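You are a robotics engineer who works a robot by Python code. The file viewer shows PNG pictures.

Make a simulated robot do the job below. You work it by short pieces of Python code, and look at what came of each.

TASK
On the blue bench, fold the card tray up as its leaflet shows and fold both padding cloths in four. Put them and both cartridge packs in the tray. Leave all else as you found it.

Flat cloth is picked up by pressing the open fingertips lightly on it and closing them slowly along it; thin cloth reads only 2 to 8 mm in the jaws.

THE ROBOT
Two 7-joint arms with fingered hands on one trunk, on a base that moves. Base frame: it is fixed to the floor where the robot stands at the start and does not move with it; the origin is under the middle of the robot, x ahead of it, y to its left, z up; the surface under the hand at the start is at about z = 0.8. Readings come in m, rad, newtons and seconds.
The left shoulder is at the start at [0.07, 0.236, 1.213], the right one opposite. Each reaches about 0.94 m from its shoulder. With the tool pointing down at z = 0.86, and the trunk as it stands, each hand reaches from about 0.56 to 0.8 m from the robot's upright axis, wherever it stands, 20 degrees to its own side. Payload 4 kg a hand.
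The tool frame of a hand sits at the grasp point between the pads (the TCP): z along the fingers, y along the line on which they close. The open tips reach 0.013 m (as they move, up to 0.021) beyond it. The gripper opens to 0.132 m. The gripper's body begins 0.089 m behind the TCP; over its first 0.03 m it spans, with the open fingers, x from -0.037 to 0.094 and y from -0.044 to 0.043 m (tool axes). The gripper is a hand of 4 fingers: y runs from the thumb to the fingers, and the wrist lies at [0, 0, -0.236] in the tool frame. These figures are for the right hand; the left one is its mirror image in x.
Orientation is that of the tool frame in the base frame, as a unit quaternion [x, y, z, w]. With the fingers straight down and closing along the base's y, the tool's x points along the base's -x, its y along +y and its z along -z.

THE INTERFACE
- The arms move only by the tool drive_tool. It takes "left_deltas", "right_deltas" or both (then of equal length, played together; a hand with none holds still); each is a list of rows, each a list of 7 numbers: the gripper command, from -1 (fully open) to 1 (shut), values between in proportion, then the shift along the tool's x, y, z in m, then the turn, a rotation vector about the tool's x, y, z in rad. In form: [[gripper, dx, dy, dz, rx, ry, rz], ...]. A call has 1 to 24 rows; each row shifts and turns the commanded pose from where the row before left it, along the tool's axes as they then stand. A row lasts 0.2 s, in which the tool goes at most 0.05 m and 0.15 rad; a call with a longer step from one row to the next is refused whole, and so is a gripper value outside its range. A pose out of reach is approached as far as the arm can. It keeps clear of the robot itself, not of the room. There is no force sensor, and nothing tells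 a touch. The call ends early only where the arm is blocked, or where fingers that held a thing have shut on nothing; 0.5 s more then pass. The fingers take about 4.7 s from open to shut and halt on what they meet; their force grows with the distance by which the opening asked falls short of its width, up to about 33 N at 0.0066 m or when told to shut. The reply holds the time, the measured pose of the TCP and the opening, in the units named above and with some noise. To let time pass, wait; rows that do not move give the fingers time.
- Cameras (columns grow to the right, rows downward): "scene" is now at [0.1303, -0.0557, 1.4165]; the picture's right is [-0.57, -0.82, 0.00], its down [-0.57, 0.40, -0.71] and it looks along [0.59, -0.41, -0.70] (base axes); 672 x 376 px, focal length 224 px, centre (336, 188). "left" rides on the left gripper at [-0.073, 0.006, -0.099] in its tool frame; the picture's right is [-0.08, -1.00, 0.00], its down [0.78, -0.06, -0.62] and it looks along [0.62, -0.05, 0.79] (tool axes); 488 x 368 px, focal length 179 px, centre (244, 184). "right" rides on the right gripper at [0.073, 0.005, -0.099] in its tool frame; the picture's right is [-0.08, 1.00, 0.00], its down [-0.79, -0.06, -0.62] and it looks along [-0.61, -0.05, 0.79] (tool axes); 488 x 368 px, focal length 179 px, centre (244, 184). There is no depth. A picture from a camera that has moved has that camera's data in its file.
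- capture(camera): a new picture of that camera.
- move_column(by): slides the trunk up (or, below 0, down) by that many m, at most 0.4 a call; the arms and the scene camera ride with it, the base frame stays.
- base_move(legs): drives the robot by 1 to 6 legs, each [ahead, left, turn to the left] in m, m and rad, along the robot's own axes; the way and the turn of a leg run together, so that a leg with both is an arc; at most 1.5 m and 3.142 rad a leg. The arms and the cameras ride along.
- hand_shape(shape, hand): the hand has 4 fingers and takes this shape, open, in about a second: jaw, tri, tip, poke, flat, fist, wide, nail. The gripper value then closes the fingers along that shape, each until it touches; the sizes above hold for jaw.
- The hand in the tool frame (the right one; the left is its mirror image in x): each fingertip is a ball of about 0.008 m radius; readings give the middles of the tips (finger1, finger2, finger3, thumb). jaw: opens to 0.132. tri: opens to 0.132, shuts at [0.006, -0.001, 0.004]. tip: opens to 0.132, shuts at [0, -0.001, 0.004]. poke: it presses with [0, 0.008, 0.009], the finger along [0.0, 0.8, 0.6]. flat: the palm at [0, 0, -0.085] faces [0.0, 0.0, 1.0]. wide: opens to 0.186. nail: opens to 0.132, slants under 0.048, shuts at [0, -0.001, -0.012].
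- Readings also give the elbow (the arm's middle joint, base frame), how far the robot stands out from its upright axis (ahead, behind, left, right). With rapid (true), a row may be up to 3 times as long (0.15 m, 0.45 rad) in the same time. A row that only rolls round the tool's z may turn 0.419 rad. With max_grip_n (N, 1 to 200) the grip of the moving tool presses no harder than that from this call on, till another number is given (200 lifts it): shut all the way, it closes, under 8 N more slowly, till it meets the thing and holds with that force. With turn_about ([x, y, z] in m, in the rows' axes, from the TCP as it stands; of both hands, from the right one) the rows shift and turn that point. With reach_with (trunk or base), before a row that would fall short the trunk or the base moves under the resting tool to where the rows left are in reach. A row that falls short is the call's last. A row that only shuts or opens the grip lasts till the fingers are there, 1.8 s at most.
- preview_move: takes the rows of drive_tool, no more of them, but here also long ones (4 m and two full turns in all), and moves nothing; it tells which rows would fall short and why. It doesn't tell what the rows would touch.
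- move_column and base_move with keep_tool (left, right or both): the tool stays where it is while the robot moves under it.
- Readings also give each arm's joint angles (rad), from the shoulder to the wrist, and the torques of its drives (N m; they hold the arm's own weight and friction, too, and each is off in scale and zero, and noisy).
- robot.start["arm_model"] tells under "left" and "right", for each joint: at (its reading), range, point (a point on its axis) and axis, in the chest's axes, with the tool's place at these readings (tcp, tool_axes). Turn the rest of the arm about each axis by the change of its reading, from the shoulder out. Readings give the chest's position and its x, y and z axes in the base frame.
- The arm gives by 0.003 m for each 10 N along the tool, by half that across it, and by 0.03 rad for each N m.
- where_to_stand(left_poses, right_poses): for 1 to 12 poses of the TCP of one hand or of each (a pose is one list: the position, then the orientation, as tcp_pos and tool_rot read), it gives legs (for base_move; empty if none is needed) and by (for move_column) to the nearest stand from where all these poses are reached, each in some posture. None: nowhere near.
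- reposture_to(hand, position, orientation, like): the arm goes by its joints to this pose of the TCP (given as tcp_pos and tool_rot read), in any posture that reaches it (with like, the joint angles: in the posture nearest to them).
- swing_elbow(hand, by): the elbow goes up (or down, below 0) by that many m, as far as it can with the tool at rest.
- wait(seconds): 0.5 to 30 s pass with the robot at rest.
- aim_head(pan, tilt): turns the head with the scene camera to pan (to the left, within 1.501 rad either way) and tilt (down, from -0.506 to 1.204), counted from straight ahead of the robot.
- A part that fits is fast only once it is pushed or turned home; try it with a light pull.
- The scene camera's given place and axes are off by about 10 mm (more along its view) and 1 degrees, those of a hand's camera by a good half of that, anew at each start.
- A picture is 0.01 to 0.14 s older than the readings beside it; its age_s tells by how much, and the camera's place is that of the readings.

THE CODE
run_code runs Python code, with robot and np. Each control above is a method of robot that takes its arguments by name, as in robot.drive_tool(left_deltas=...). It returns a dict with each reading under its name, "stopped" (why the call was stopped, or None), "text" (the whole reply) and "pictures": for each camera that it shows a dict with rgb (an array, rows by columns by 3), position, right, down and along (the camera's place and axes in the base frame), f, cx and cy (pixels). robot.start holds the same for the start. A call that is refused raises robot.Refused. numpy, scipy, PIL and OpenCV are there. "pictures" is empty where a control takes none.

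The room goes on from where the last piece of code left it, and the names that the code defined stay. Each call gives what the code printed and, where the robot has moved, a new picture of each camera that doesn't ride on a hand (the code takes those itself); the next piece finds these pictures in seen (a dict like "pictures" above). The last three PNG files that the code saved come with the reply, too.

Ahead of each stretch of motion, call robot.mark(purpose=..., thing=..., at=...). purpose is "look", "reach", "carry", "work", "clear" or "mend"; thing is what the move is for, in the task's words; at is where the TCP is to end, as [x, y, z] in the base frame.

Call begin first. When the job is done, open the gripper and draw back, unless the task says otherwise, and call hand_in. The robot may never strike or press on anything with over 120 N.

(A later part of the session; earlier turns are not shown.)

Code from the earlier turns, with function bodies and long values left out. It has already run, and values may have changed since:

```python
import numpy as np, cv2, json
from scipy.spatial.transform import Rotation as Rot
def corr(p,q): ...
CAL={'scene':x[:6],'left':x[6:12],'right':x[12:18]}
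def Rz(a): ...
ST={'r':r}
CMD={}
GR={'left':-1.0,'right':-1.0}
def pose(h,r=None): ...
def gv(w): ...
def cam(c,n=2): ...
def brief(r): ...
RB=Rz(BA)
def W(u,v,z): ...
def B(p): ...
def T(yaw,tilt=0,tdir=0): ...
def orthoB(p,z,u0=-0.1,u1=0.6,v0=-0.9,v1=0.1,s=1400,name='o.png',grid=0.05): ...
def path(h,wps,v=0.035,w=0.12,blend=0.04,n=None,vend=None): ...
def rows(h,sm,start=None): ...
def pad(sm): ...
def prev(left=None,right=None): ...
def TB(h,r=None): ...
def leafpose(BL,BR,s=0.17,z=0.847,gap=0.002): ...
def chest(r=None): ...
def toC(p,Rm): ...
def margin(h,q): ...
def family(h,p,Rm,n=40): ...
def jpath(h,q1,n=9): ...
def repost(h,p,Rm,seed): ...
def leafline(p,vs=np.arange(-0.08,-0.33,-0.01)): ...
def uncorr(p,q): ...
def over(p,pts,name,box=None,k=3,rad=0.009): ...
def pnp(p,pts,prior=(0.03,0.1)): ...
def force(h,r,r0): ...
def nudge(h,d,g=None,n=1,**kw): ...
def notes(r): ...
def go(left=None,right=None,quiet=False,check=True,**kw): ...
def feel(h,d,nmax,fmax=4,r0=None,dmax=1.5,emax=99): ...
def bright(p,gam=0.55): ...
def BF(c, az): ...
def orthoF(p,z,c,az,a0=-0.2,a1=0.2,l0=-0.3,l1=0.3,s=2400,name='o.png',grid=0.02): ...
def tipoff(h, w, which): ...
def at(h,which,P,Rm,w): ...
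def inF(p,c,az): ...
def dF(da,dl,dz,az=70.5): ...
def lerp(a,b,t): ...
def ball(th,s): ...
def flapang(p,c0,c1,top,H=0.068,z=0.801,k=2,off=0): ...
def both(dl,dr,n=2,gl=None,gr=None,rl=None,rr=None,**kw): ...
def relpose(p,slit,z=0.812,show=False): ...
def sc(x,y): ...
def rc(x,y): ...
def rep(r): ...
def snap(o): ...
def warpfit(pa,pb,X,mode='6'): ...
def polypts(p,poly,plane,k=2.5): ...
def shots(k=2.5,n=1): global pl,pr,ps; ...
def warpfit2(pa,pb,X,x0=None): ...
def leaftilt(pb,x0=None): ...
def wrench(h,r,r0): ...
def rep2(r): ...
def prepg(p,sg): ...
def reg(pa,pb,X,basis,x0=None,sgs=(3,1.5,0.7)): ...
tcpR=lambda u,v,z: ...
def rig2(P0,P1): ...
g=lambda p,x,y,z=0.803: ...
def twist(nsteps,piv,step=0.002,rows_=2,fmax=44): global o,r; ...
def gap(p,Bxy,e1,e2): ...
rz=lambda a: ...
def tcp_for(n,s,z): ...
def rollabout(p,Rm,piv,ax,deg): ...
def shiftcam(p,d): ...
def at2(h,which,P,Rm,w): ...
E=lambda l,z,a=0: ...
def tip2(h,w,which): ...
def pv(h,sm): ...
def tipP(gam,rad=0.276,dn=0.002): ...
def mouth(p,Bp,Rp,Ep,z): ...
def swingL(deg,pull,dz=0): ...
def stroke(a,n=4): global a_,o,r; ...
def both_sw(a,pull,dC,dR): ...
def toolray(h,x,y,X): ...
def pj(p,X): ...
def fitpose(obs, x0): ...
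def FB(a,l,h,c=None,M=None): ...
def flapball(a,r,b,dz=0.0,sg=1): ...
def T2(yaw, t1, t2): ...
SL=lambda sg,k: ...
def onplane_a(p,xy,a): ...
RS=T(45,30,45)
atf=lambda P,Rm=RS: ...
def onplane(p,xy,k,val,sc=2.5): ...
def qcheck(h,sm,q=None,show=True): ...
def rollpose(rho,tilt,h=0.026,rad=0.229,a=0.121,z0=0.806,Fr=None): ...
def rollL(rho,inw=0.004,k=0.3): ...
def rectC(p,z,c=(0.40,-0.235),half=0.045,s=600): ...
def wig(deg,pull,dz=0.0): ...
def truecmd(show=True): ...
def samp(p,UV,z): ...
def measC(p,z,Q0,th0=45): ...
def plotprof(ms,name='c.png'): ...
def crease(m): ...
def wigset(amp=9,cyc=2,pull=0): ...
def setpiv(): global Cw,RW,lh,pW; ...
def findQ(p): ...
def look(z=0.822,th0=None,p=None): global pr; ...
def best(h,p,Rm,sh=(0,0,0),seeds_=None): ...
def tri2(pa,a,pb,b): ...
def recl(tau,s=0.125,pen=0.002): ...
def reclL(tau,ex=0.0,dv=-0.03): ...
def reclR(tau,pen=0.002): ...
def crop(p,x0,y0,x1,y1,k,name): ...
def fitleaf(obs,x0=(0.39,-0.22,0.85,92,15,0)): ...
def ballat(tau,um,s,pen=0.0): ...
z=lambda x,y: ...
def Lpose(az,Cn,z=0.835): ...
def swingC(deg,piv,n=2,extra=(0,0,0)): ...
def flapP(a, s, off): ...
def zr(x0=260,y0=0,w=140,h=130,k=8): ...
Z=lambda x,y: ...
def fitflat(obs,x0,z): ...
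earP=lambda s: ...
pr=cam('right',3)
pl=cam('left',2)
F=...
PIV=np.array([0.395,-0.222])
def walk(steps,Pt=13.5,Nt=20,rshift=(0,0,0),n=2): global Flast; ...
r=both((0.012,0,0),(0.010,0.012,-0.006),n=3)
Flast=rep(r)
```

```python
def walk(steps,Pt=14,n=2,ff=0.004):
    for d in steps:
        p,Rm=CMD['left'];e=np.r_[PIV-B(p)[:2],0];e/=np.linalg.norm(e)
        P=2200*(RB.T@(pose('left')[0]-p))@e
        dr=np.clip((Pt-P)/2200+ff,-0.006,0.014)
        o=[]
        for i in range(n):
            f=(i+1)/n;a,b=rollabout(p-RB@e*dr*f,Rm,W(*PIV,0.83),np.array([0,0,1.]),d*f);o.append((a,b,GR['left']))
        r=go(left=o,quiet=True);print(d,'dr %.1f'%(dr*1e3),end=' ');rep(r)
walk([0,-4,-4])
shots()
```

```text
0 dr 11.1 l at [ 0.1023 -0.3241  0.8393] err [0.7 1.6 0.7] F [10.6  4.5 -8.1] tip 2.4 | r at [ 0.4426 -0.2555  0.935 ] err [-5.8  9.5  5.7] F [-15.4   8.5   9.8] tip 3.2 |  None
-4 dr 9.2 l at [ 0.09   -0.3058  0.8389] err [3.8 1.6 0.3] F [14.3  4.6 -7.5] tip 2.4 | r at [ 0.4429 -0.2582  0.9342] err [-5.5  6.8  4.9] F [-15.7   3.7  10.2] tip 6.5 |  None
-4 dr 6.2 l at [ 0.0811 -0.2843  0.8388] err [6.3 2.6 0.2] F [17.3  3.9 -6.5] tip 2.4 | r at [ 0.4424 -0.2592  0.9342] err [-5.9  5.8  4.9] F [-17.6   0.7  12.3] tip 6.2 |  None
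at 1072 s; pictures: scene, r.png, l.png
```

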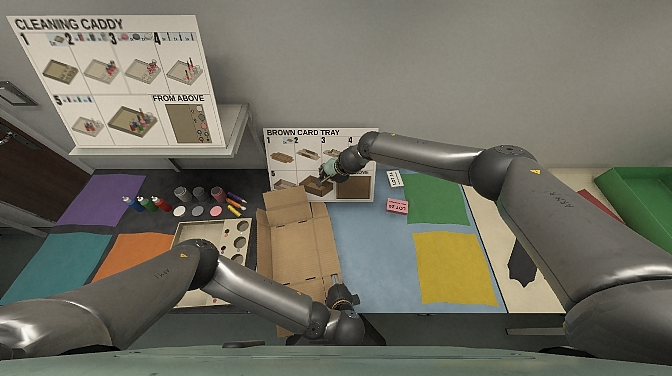

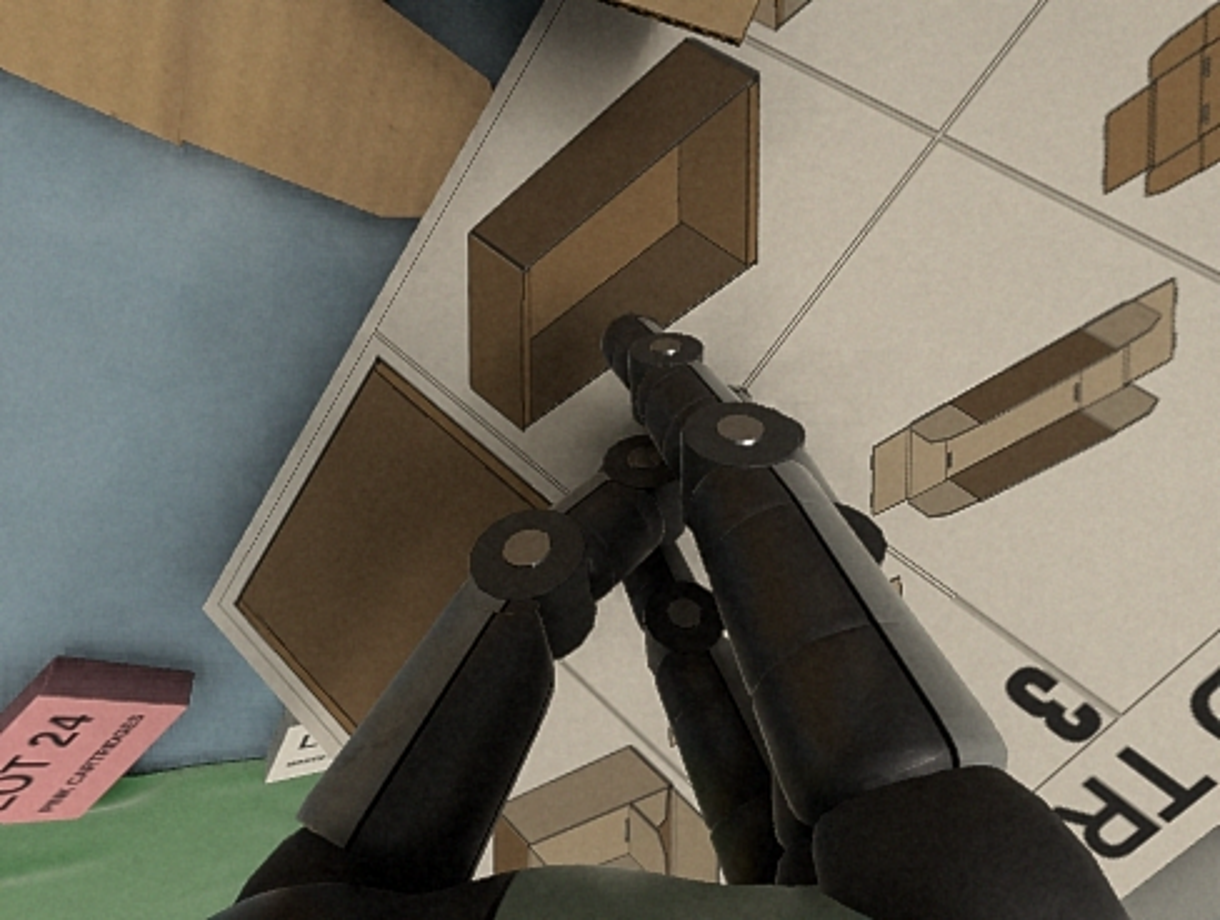

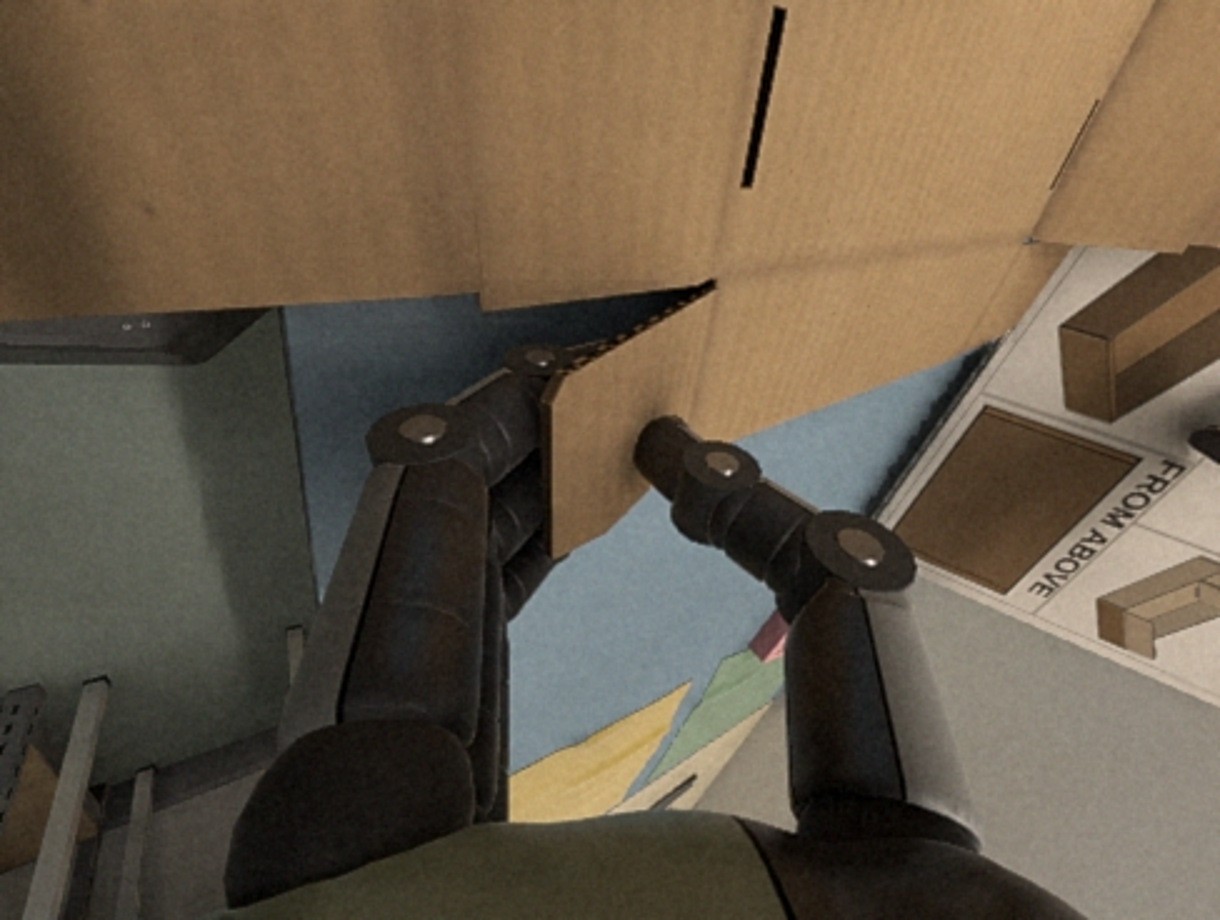

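```python
walk([4,4,4],Pt=15,ff=0.002)
shots()
```

```text
4 dr 2.2 l at [ 0.0814 -0.3087  0.8392] err [3.3 1.  0.6] F [14.4  4.6 -7.5] tip 2.4 | r at [ 0.4421 -0.2619  0.9354] err [-6.3  3.1  6.1] F [-17.4  -1.   12.3] tip 1.7 |  None
4 dr 5.4 l at [ 0.0851 -0.33    0.838 ] err [ 5.2  3.4 -0.6] F [18.7  7.1 -9.3] tip 2.6 | r at [ 0.4418 -0.2615  0.935 ] err [-6.6  3.5  5.7] F [-19.4  -1.3  13.4] tip 1.0 |  None
4 dr 2.8 l at [ 0.0918 -0.3527  0.8382] err [ 6.   3.5 -0.4] F [ 21.2   9.5 -11.4] tip 2.6 | r at [ 0.442  -0.2618  0.9348] err [-6.3  3.2  5.5] F [-19.1  -1.6  12.9] tip 2.2 |  None
at 1077 s; pictures: scene, r.png, l.png
```

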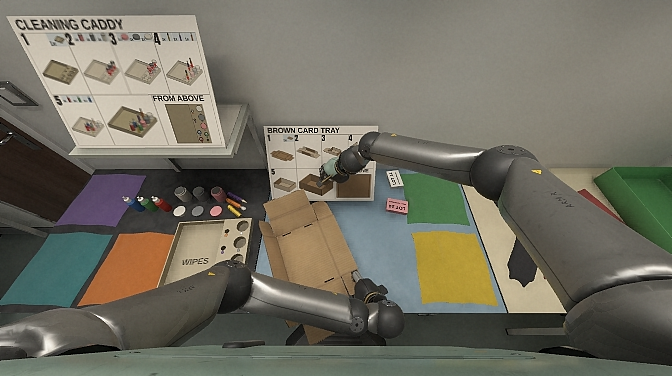

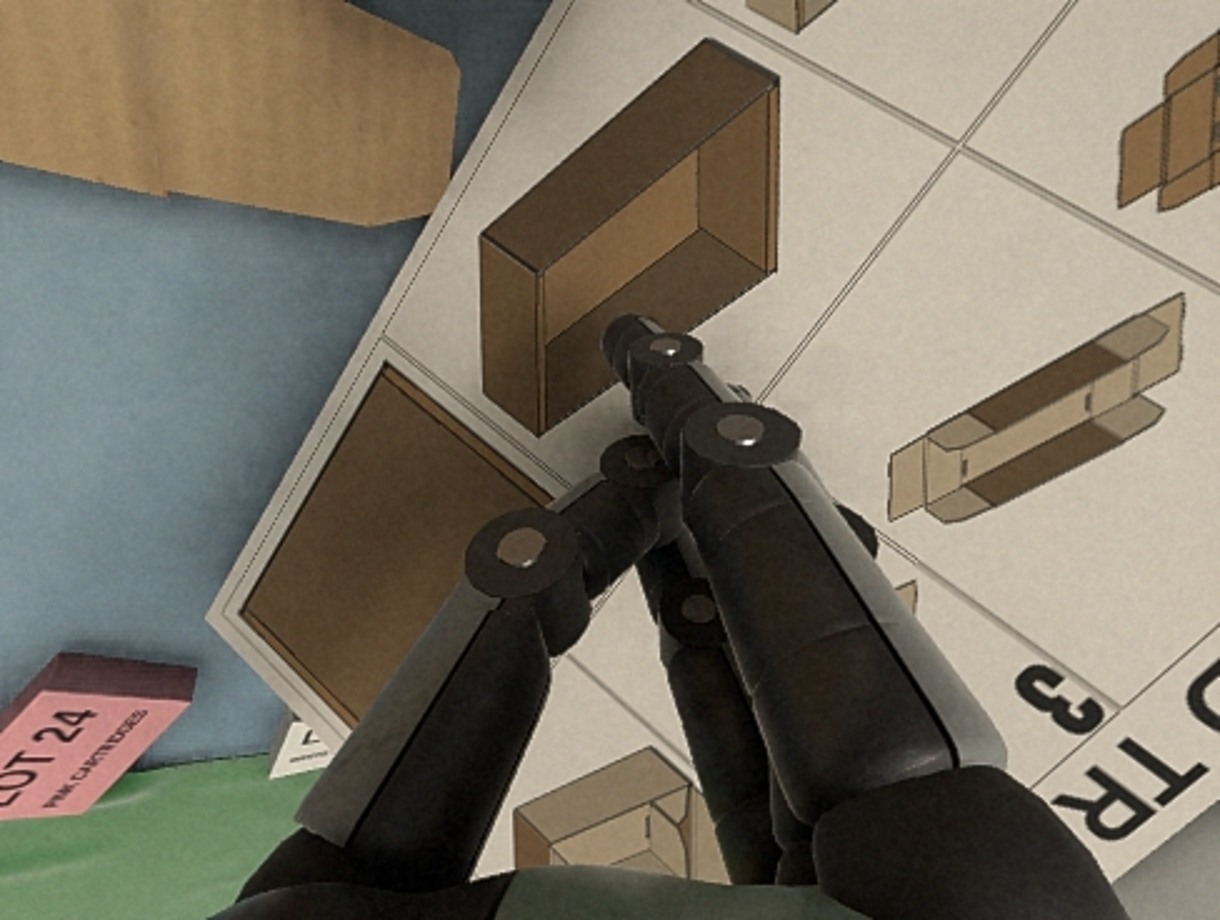

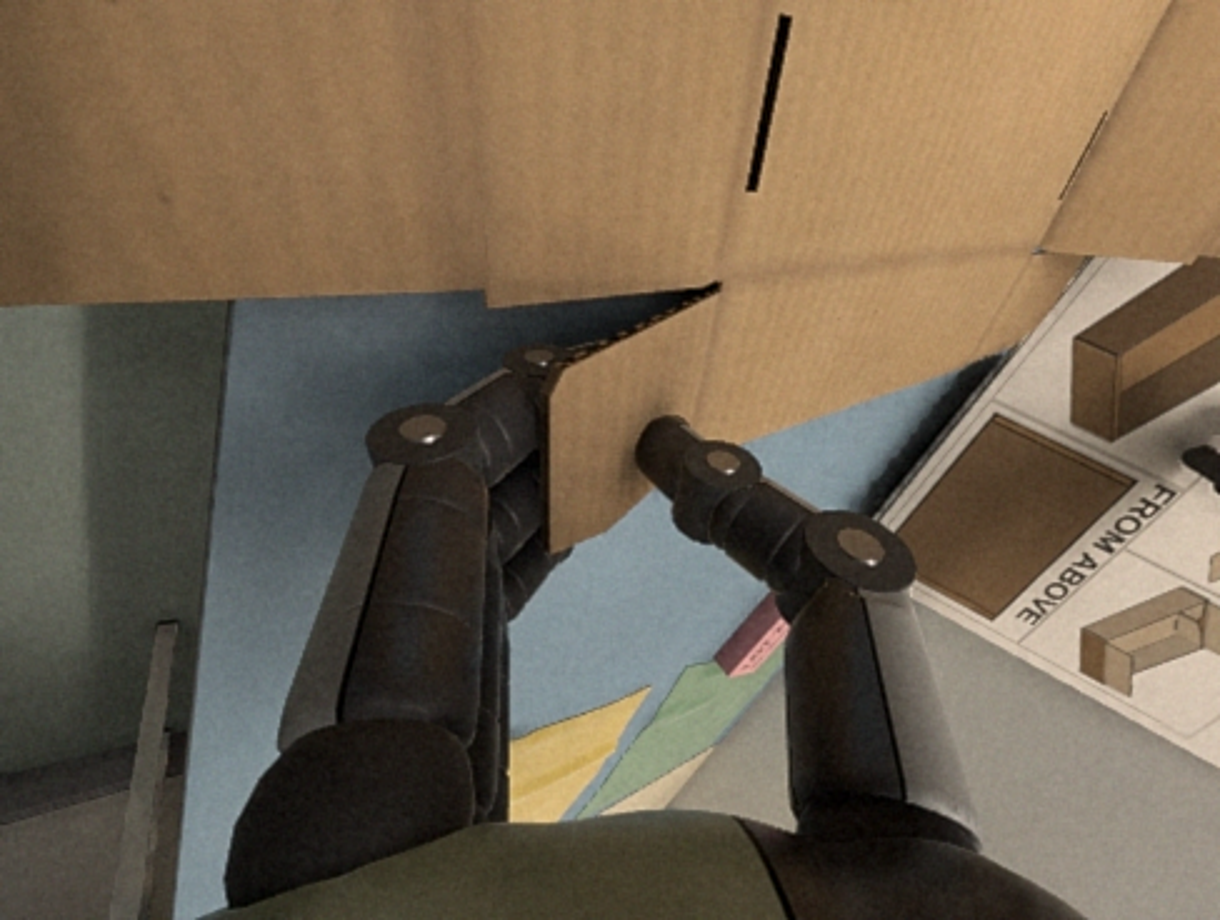

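```python
walk([0],Pt=22,ff=0.0)
r=robot.wait(seconds=3);ST['r']=r;rep(r)
shots();zr(130,40,110,90,10)
```

```text
0 dr 3.1 l at [ 0.0901 -0.3532  0.8383] err [ 7.1  4.2 -0.3] F [ 22.8  10.  -11.9] tip 2.6 | r at [ 0.442  -0.2613  0.9348] err [-6.4  3.7  5.5] F [-18.6  -0.7  11.9] tip 0.9 |  None
l at [ 0.0884 -0.3545  0.8383] err [ 5.4  2.9 -0.3] F [ 19.4   7.9 -11.2] tip 2.6 | r at [ 0.4423 -0.2591  0.9343] err [-6.1  5.9  5. ] F [-17.3   2.1  11.4] tip 2.8 |  None
at 1083 s; pictures: scene, r.png, l.png, z1.png
```

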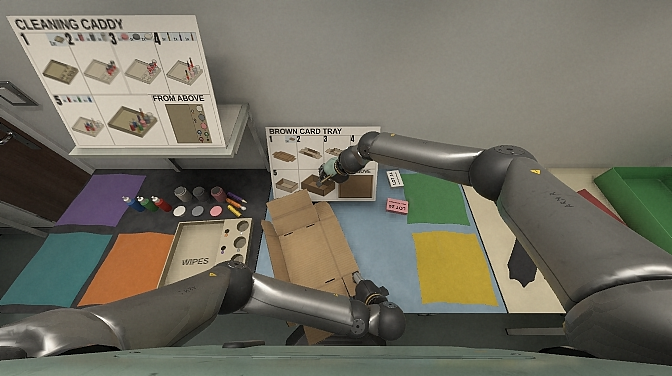

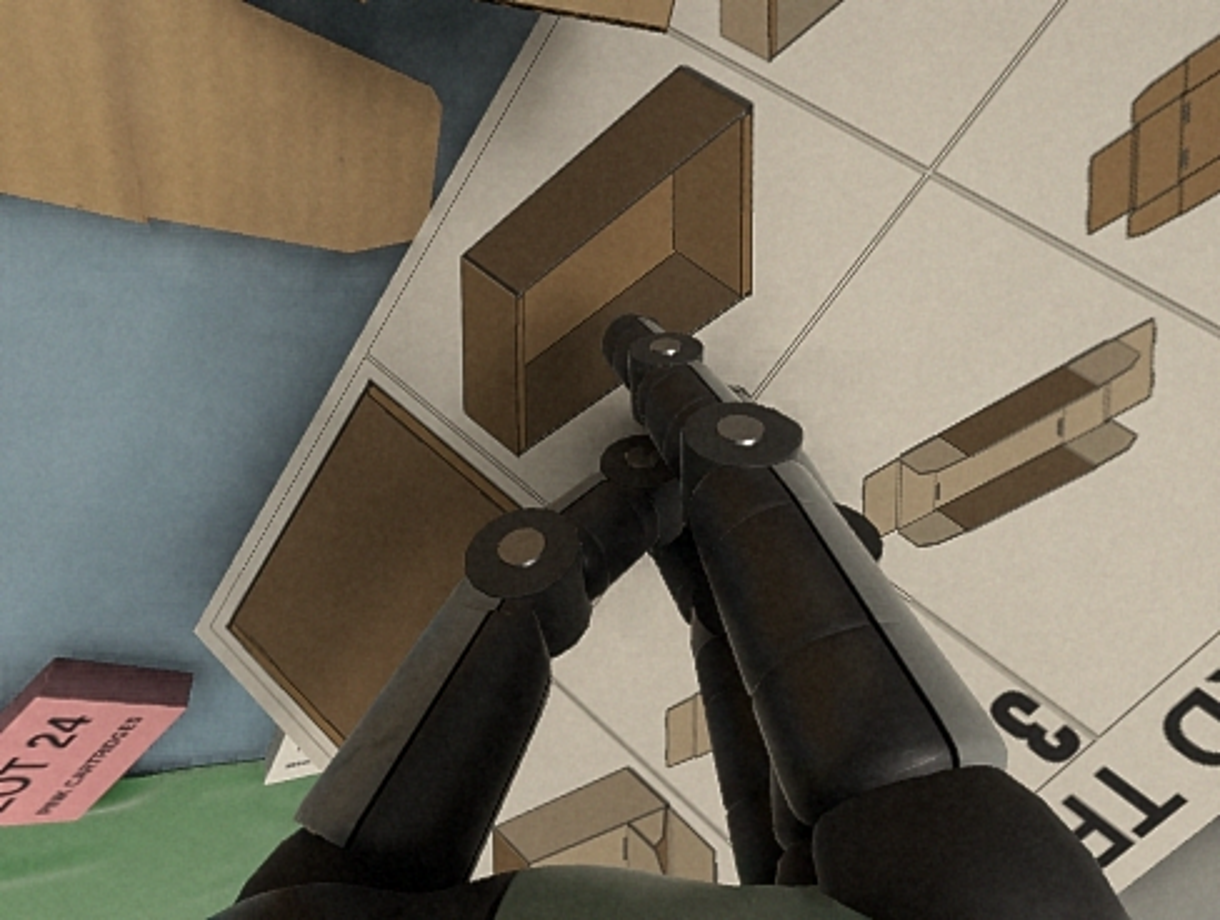

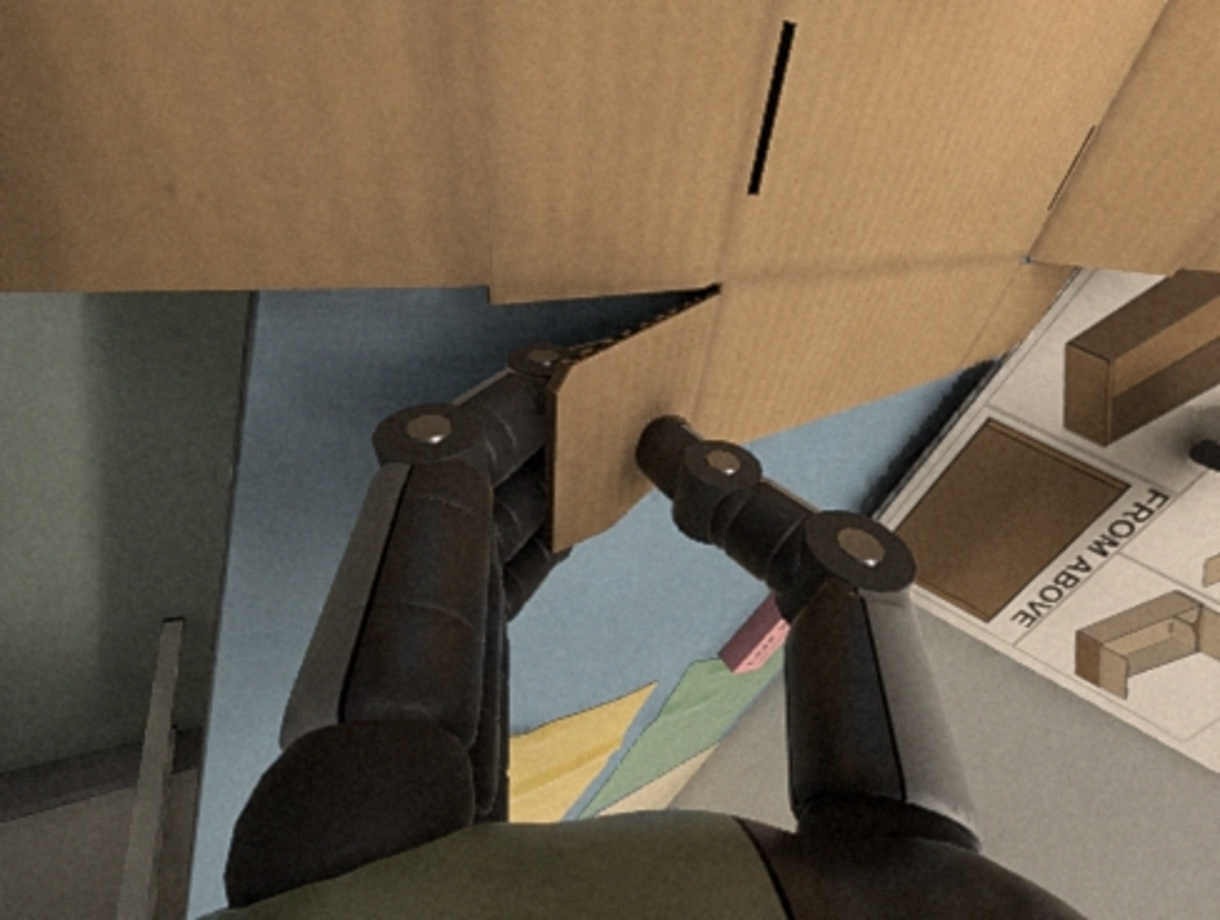

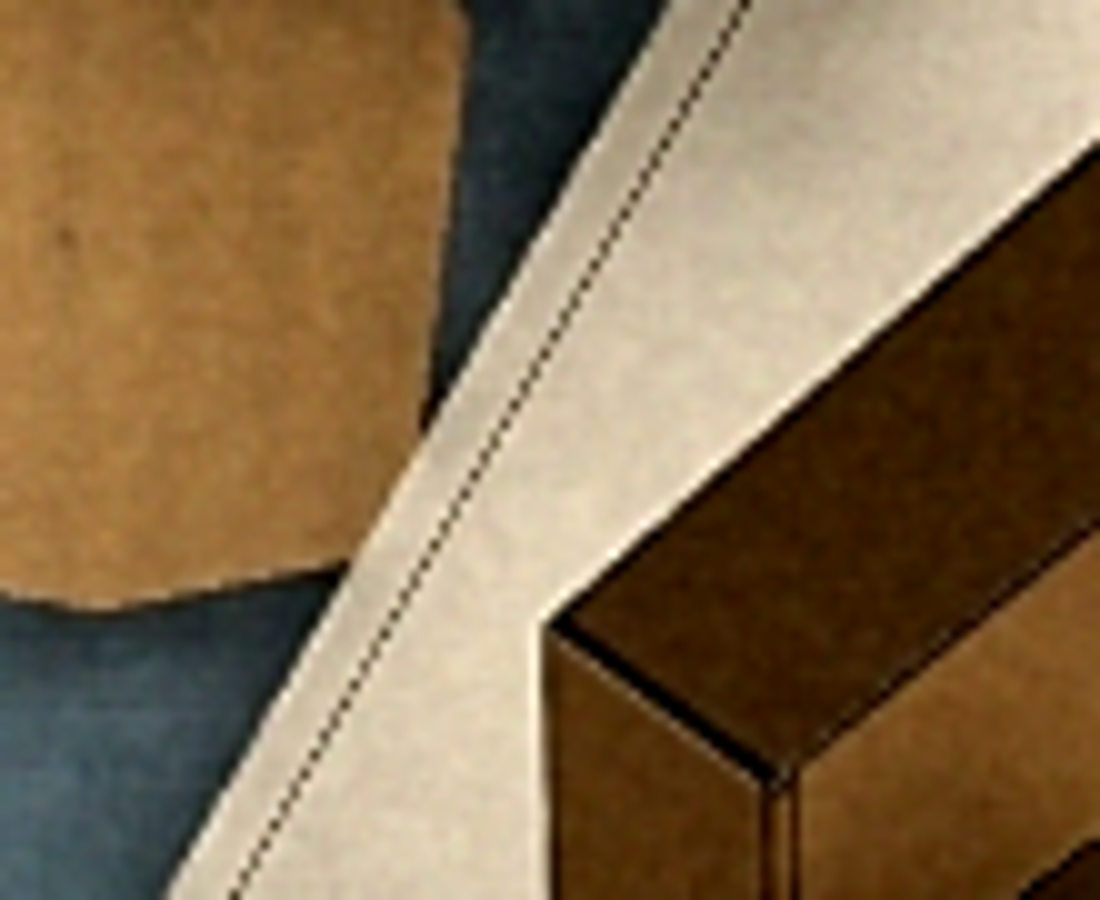

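```python
ps=corr(seen['scene'],CAL['scene'])
x,Mb=fitpose([(pl,2.5,(753,193),SL(-1,0)),(pl,2.5,(789,22),SL(-1,1)),(pl,2.5,(1049,209),SL(1,0)),(pl,2.5,(1093,126),SL(1,1)),(pl,2.5,(719,287),(0.0875,-0.111,0)),(pl,2.5,(1028,260),(0.0875,0.111,0))],(0.19,-0.2,0.82,24,0,0));c3=x[:3]
lax=RB@Mb[:,1];hp=W(*(c3+Mb@np.array([0.0875,-0.11,0])));print(B(hp),Mb.T@(B(pose('left')[0])-c3))
hp[2]=0.812
pL,RL=CMD['left']
S_=[(*rollabout(pL,RL,hp,lax,-a),1.0) for a in np.arange(5,65,5)]
print(np.round(B(S_[-1][0]),3));print(pv('left',S_));qcheck('left',S_)
```

```text
[ 0.191  -0.1818  0.8104 21.585  -2.7917  0.5664] rms 1.4
[ 0.1208 -0.3035  0.8136] [ 0.1241 -0.1586  0.0235]
[ 0.068 -0.319  0.856]
left hand would fall short: row 9 (row 9: joint 3 at its end (1 is at the shoulder); short by 0.004 m and 0.07 rad; another posture of the arm reaches the last pose; with reach_with the robot looks for a place from which the rows are in reach)
maxerr 0.0251 at 11, min margin 0.03, qend [ 0.71 -0.15 -2.54  1.54 -1.44 -1.98  1.78]
at 1085 s; pictures: scene
```

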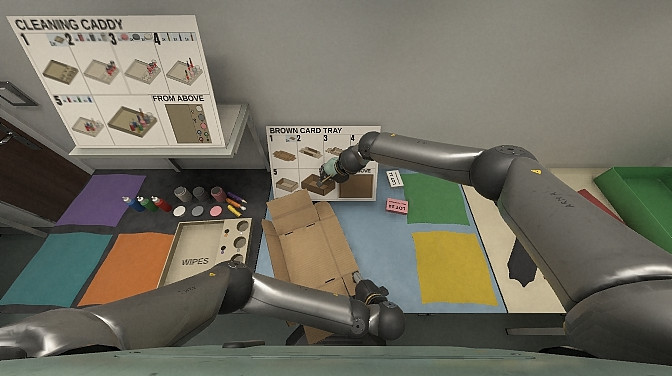

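```python
robot.mark(purpose='mend',thing='card tray, twisting its ear out of the leaflet foot',at=list(S_[7][0]))
def pullnow():
    p=CMD['left'][0];return 2200*(pose('left')[0]-p)@lax
for k in range(4):
    off=-lax*0.002
    r=go(left=[(S_[2*k+i][0]+off,S_[2*k+i][1],1.0) for i in range(2)],quiet=True);rep(r);print('P',pullnow())
    if pullnow()<4:break
shots()
```

```text
l at [ 0.0865 -0.3495  0.8432] err [ 7.3  3.8 -1.2] F [ 21.6   8.9 -11. ] tip 6.0 | r at [ 0.4431 -0.2606  0.9341] err [-5.3  4.4  4.8] F [-17.7  -0.5  11.6] tip 1.7 |  None
P 17.976608257588072
l at [ 0.0859 -0.3435  0.8478] err [ 9.1  4.  -1.5] F [22.2  8.2 -9. ] tip 7.2 | r at [ 0.4421 -0.2611  0.9362] err [-6.2  3.9  6.9] F [-19.8  -0.8  15. ] tip 7.6 |  None
P 21.736255974830886
l at [ 0.083  -0.3367  0.8523] err [ 8.8  4.4 -0.7] F [19.6  7.2 -8.5] tip 10.3 | r at [ 0.4424 -0.2585  0.9361] err [-6.   6.5  6.8] F [-19.    2.6  14.1] tip 4.9 |  None
P 21.539003377081844
l at [ 0.0778 -0.3325  0.8549] err [ 6.3  1.6 -0.6] F [14.2  9.1 -3.5] tip 11.8 | r at [ 0.4429 -0.258   0.9345] err [-5.4  7.   5.2] F [-15.4   4.7   9.5] tip 5.7 |  None
P 14.254338062816082
at 1090 s; pictures: scene, r.png, l.png
```

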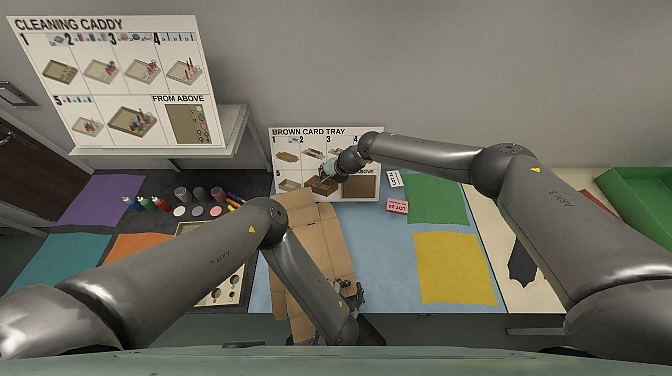

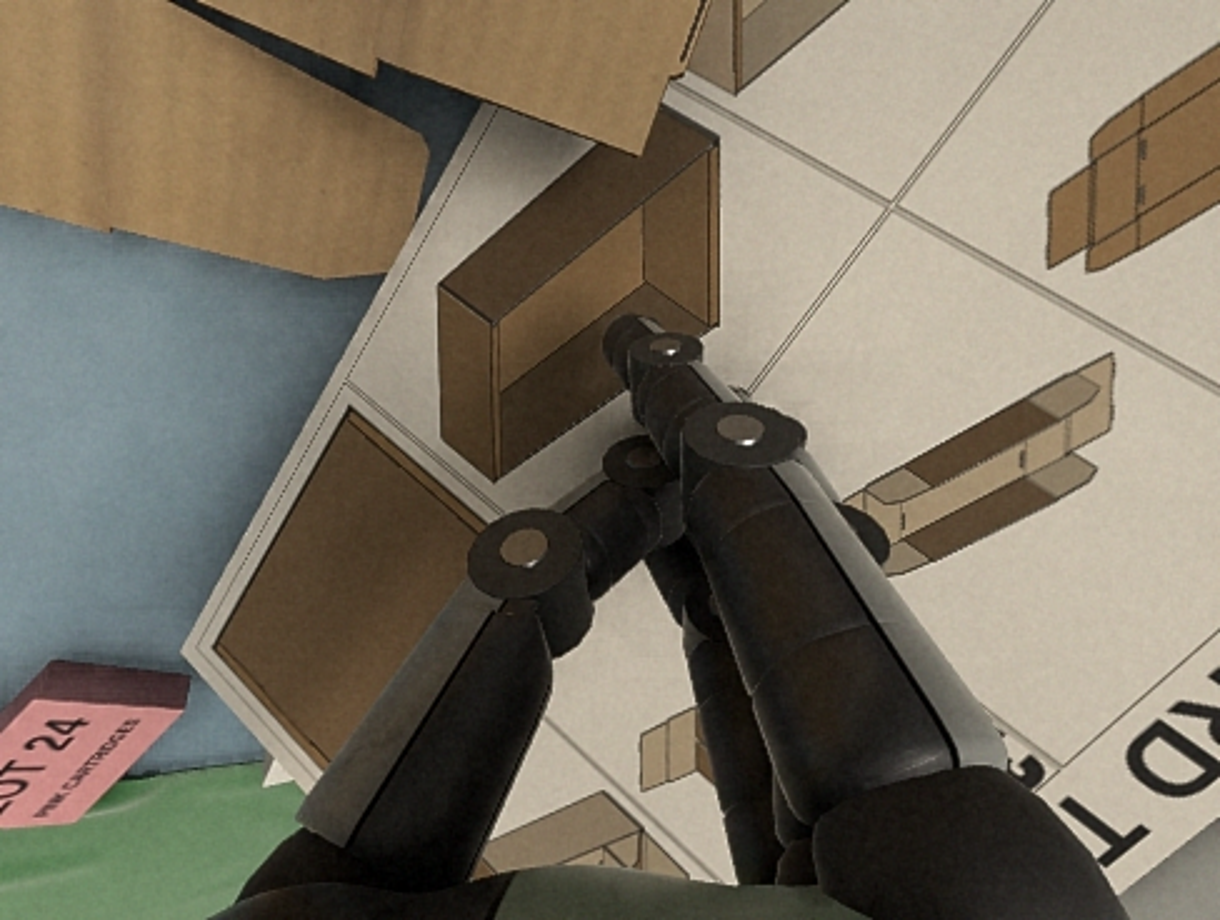

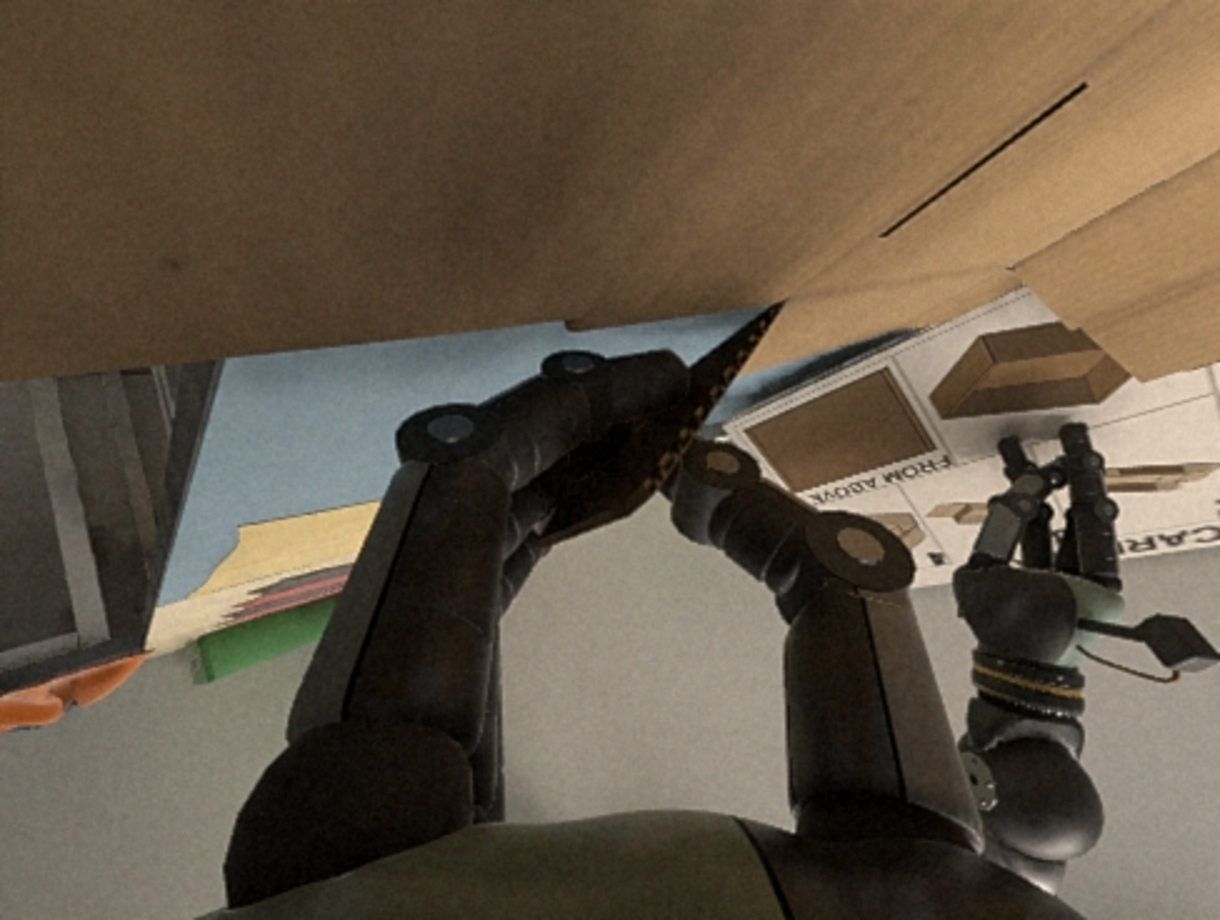

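```python
print([np.round(g(pr,400,250,z),4) for z in (0.82,0.83,0.84)])
Pt=W(*g(pr,400,250,0.828))
p_now=pose('left')[0];d=p_now-Pt;L0=np.linalg.norm(d);dB=RB.T@d;az0=np.degrees(np.arctan2(-dB[1],-dB[0]));el0=np.degrees(np.arcsin(dB[2]/L0));print(L0,az0,el0)
def Lp(el,az,L):
    e,a=np.radians([el,az]);return Pt+RB@np.array([-np.cos(e)*np.cos(a),-np.cos(e)*np.sin(a),np.sin(e)])*L
RA=T(-160,38,18)
from scipy.spatial.transform import Slerp
sl=Slerp([0,1],Rot.from_matrix([CMD['left'][1],RA]))
els=np.arange(el0+3,46,3)
S_=[(Lp(e,az0,L0+0.005+0.008*(e-el0)/40),sl(min(1,(i+1)/7)).as_matrix(),1.0) for i,e in enumerate(els)]
print(np.round(B(S_[-1][0]),3));print(pv('left',S_));qcheck('left',S_)
```

```text
[array([ 0.4009, -0.2483,  0.82  ]), array([ 0.399 , -0.2476,  0.83  ]), array([ 0.397, -0.247,  0.84 ])]
0.3336260171842684 14.758189166022438 4.624733272723476
[ 0.157 -0.312  1.067]
left hand would fall short: row 8, 9, 10, 11, 12, 13 (row 8: joint 6 at its end (1 is at the shoulder); short by 0.014 m and 0.0 rad; no clear posture reaches the last pose from here; it does with the base -0.071 m ahead and 0.071 to the left; it does with the tool turned by [-0.209, -0.035, -0.157] rad about the base axes; with reach_with the robot looks for a place from which the rows are in reach)
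maxerr 0.0268 at 12, min margin 0.03, qend [ 0.64  0.29 -1.58  2.16 -0.   -1.98 -1.28]
at 1090 s; pictures: scene
```

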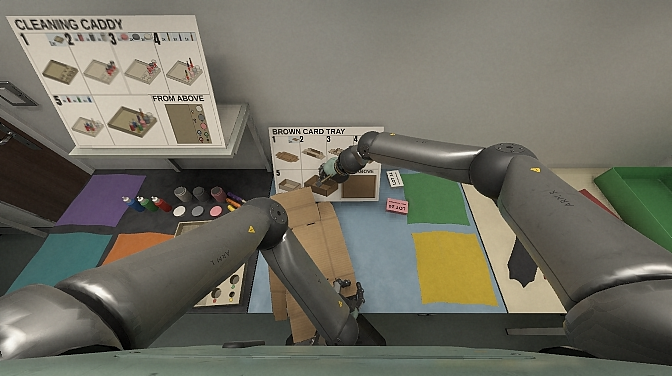

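```python
print(ST['r']['trunk travel left (down, up)'])
RL=CMD['left'][1]
for yaw,tl,td in ((-160,45,0),(-160,50,-10),(-165,55,0),(-160,45,-20),(-165,60,10),(-165,55,-20)):
    RA=T(yaw,tl,td);sl=Slerp([0,1],Rot.from_matrix([RL,RA]))
    S_=[(Lp(e,az0,L0+0.005+0.008*(e-el0)/40),sl(min(1,(i+1)/9)).as_matrix(),1.0) for i,e in enumerate(els)]
    print(yaw,tl,td,end=' ');qcheck('left',S_)
print(np.round(RB.T@RL,2))
```

```text
[-0.937, 0.003]
-160 45 0 maxerr 0.0002 at 9, min margin 0.03, qend [ 0.44  0.29 -1.36  2.22 -0.77 -1.97 -0.7 ]
-160 50 -10 maxerr 0.0002 at 2, min margin 0.06, qend [ 0.49  0.33 -1.4   2.25 -1.09 -1.89 -0.31]
-165 55 0 maxerr 0.0081 at 10, min margin 0.03, qend [ 1.06  0.18 -2.11  2.2  -0.   -1.98 -0.78]
-160 45 -20 maxerr 0.0002 at 1, min margin 0.08, qend [ 0.49  0.42 -1.3   2.32 -1.07 -1.67 -0.33]
-165 60 10 maxerr 0.0433 at 10, min margin 0.03, qend [ 1.05  0.17 -2.1   2.13 -0.   -1.98 -0.87]
-165 55 -20 maxerr 0.0001 at 1, min margin 0.08, qend [ 0.81  0.36 -1.71  2.29 -1.17 -1.79  0.07]
[[ 0.32 -0.65  0.68]
 [-0.7  -0.65 -0.3 ]
 [ 0.64 -0.38 -0.67]]
at 1090 s; pictures: none, as the robot has not moved
```

```python
RA=T(-157,45,-20);sl=Slerp([0,1],Rot.from_matrix([RL,RA]))
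robot.mark(purpose='mend',thing='card tray, tilting its ear out of the leaflet foot',at=list(Lp(35,az0,L0)))
Lc=L0+0.005;el=el0;k=0
def liftstep(de=6,Pt_=13):
    global Lc,el,k
    o=[]
    for i in range(2):
        el+=de/2;k+=1;o.append((Lp(el,az0,Lc),sl(min(1,k/9)).as_matrix(),1.0))
    r=go(left=o,quiet=True);rep(r)
    e=Pt-CMD['left'][0];e/=np.linalg.norm(e);P=2200*(pose('left')[0]-CMD['left'][0])@e
    Lc+=np.clip((Pt_-P)/2200,-0.004,0.006);print('el %.0f P %.1f Lc %.4f'%(el,P,Lc));return P
for j in range(4):
    P=liftstep()
    if P<2:break
shots()
```

```text
l at [ 0.0824 -0.3309  0.8893] err [ 4.9  1.6 -1.1] F [11.3 10.2 -2.6] tip 11.8 | r at [ 0.443  -0.2622  0.9359] err [-5.4  2.8  6.6] F [-16.9  -2.7  14.7] tip 2.2 |  None
el 11 P 11.6 Lc 0.3393
l at [ 0.0881 -0.3297  0.9238] err [ 3.1  0.9 -1.3] F [ 9.8  8.7 -4.1] tip 11.3 | r at [ 0.4425 -0.2614  0.9358] err [-5.9  3.6  6.5] F [-19.1  -2.   15.4] tip 6.7 |  None
el 17 P 7.6 Lc 0.3417
l at [ 0.0979 -0.3271  0.9581] err [ 3.6  1.1 -1.4] F [ 9.3  7.2 -6.8] tip 11.5 | r at [ 0.4443 -0.2595  0.9368] err [-4.1  5.5  7.5] F [-15.3   0.7  14.9] tip 5.4 |  None
el 23 P 8.7 Lc 0.3437
l at [ 0.1081 -0.3253  0.9926] err [ 0.5 -0.6 -0.1] F [ 3.5  0.1 -4.9] tip 11.5 | r at [ 0.4435 -0.2577  0.935 ] err [-4.9  7.3  5.7] F [-13.1   5.3   9.1] tip 1.0 |  None
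el 29 P 0.7 Lc 0.3493
at 1095 s; pictures: scene, r.png, l.png
```

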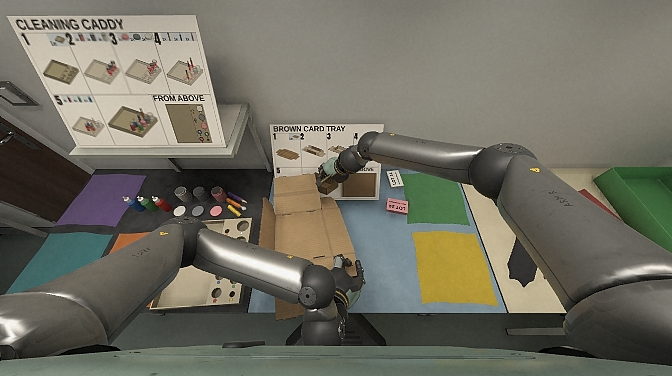

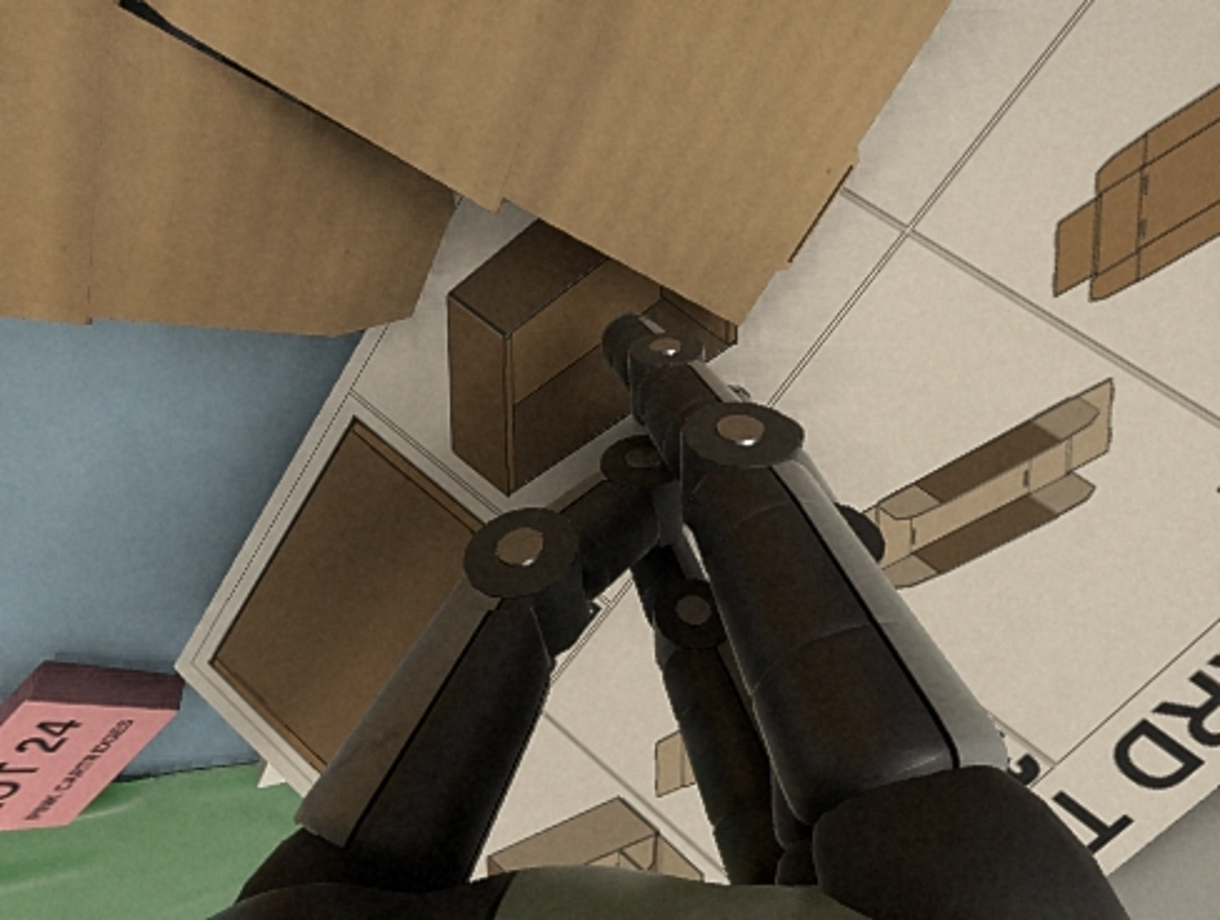

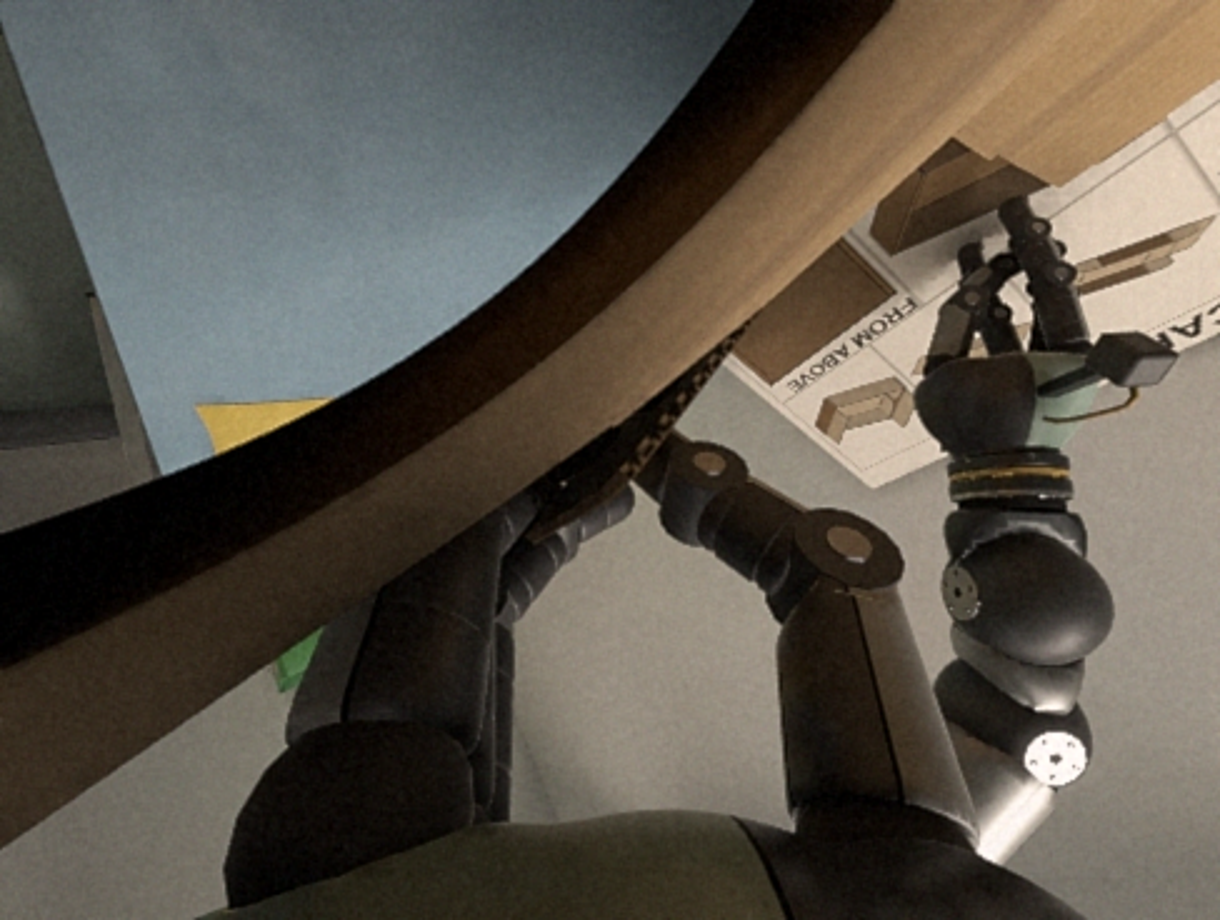

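```python
wl=[(W(0.088,-0.375,0.945),T(-147,40,-12),1.0),(W(0.125,-0.445,0.90),T(-127,30,0),1.0),(W(0.215,-0.44,0.868),T(-105,20,0),1.0),(W(0.29,-0.362,0.856),T(-90,15,0),1.0)]
sL=path('left',wl,v=0.022,w=0.08,blend=0.06)
print(len(sL));print(pv('left',sL));qcheck('left',sL)
tc=truecmd()
```

```text
21
every row is in reach
maxerr 0.0001 at 20, min margin 0.28, qend [ 0.57  0.   -1.08  1.16 -0.82 -1.2   0.27]
left true cmd [ 0.1081 -0.3251  0.9928] my cmd [ 0.1076 -0.3246  0.9927] meas [ 0.1081 -0.3253  0.9926]
right true cmd [ 0.4485 -0.2635  0.929 ] my cmd [ 0.4484 -0.265   0.9293] meas [ 0.4435 -0.2577  0.935 ]
at 1095 s; pictures: scene
```

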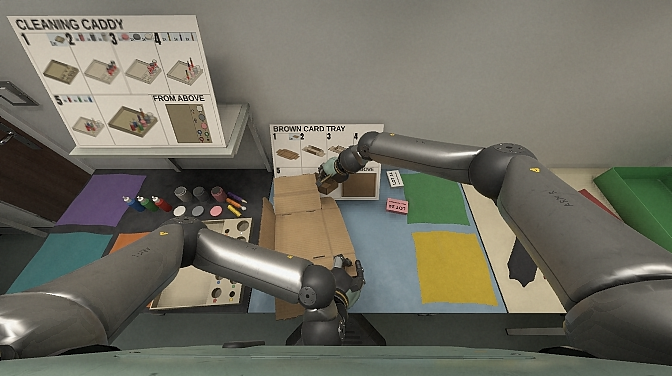

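```python
pR=CMD['right'][0]
sR=[(pR,RS,-1.0)]*3+path('right',[(W(0.425,-0.27,0.945),RS,-1.0)],n=4)
_c=CMD['right'];CMD['right']=sR[-1][:2]
sR+=path('right',[(W(0.41,-0.40,1.0),RS,-1.0),(W(0.40,-0.57,0.99),RS,-1.0)],v=0.04);CMD['right']=_c
robot.mark(purpose='carry',thing='card tray blank, to the clear front of the bench',at=list(wl[-1][0]))
r=go(left=sL[:12],right=sR[:12],quiet=True);rep(r)
sLrest=sL[12:];sRrest=sR[12:];print(len(sRrest))
```

```text
l at [ 0.1712 -0.4428  0.883 ] err [-0.3 -0.4 -0.5] F [  8.2   2.  -14.8] tip 10.9 | r at [ 0.4091 -0.4224  0.9985] err [ 0.4  0.  -0.2] F [ 1.2  1.7 -2.8] tip 1.0 |  None
5
at 1098 s; pictures: scene
```

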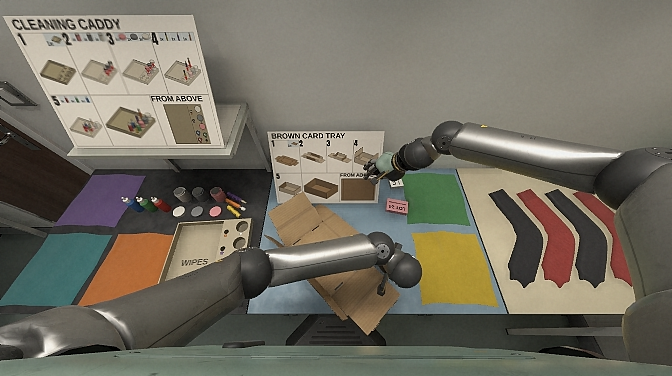

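```python
r=go(left=sLrest,right=sRrest,quiet=True);rep(r)
shots()
```

```text
l at [ 0.2897 -0.3617  0.8556] err [-0.3  0.3 -0.4] F [  5.4  -0.2 -12.9] tip 9.8 | r at [ 0.4014 -0.5689  0.9902] err [1.4 1.1 0.2] F [ 2.5  2.6 -3.8] tip 1.0 |  None
at 1101 s; pictures: scene, r.png, l.png
```

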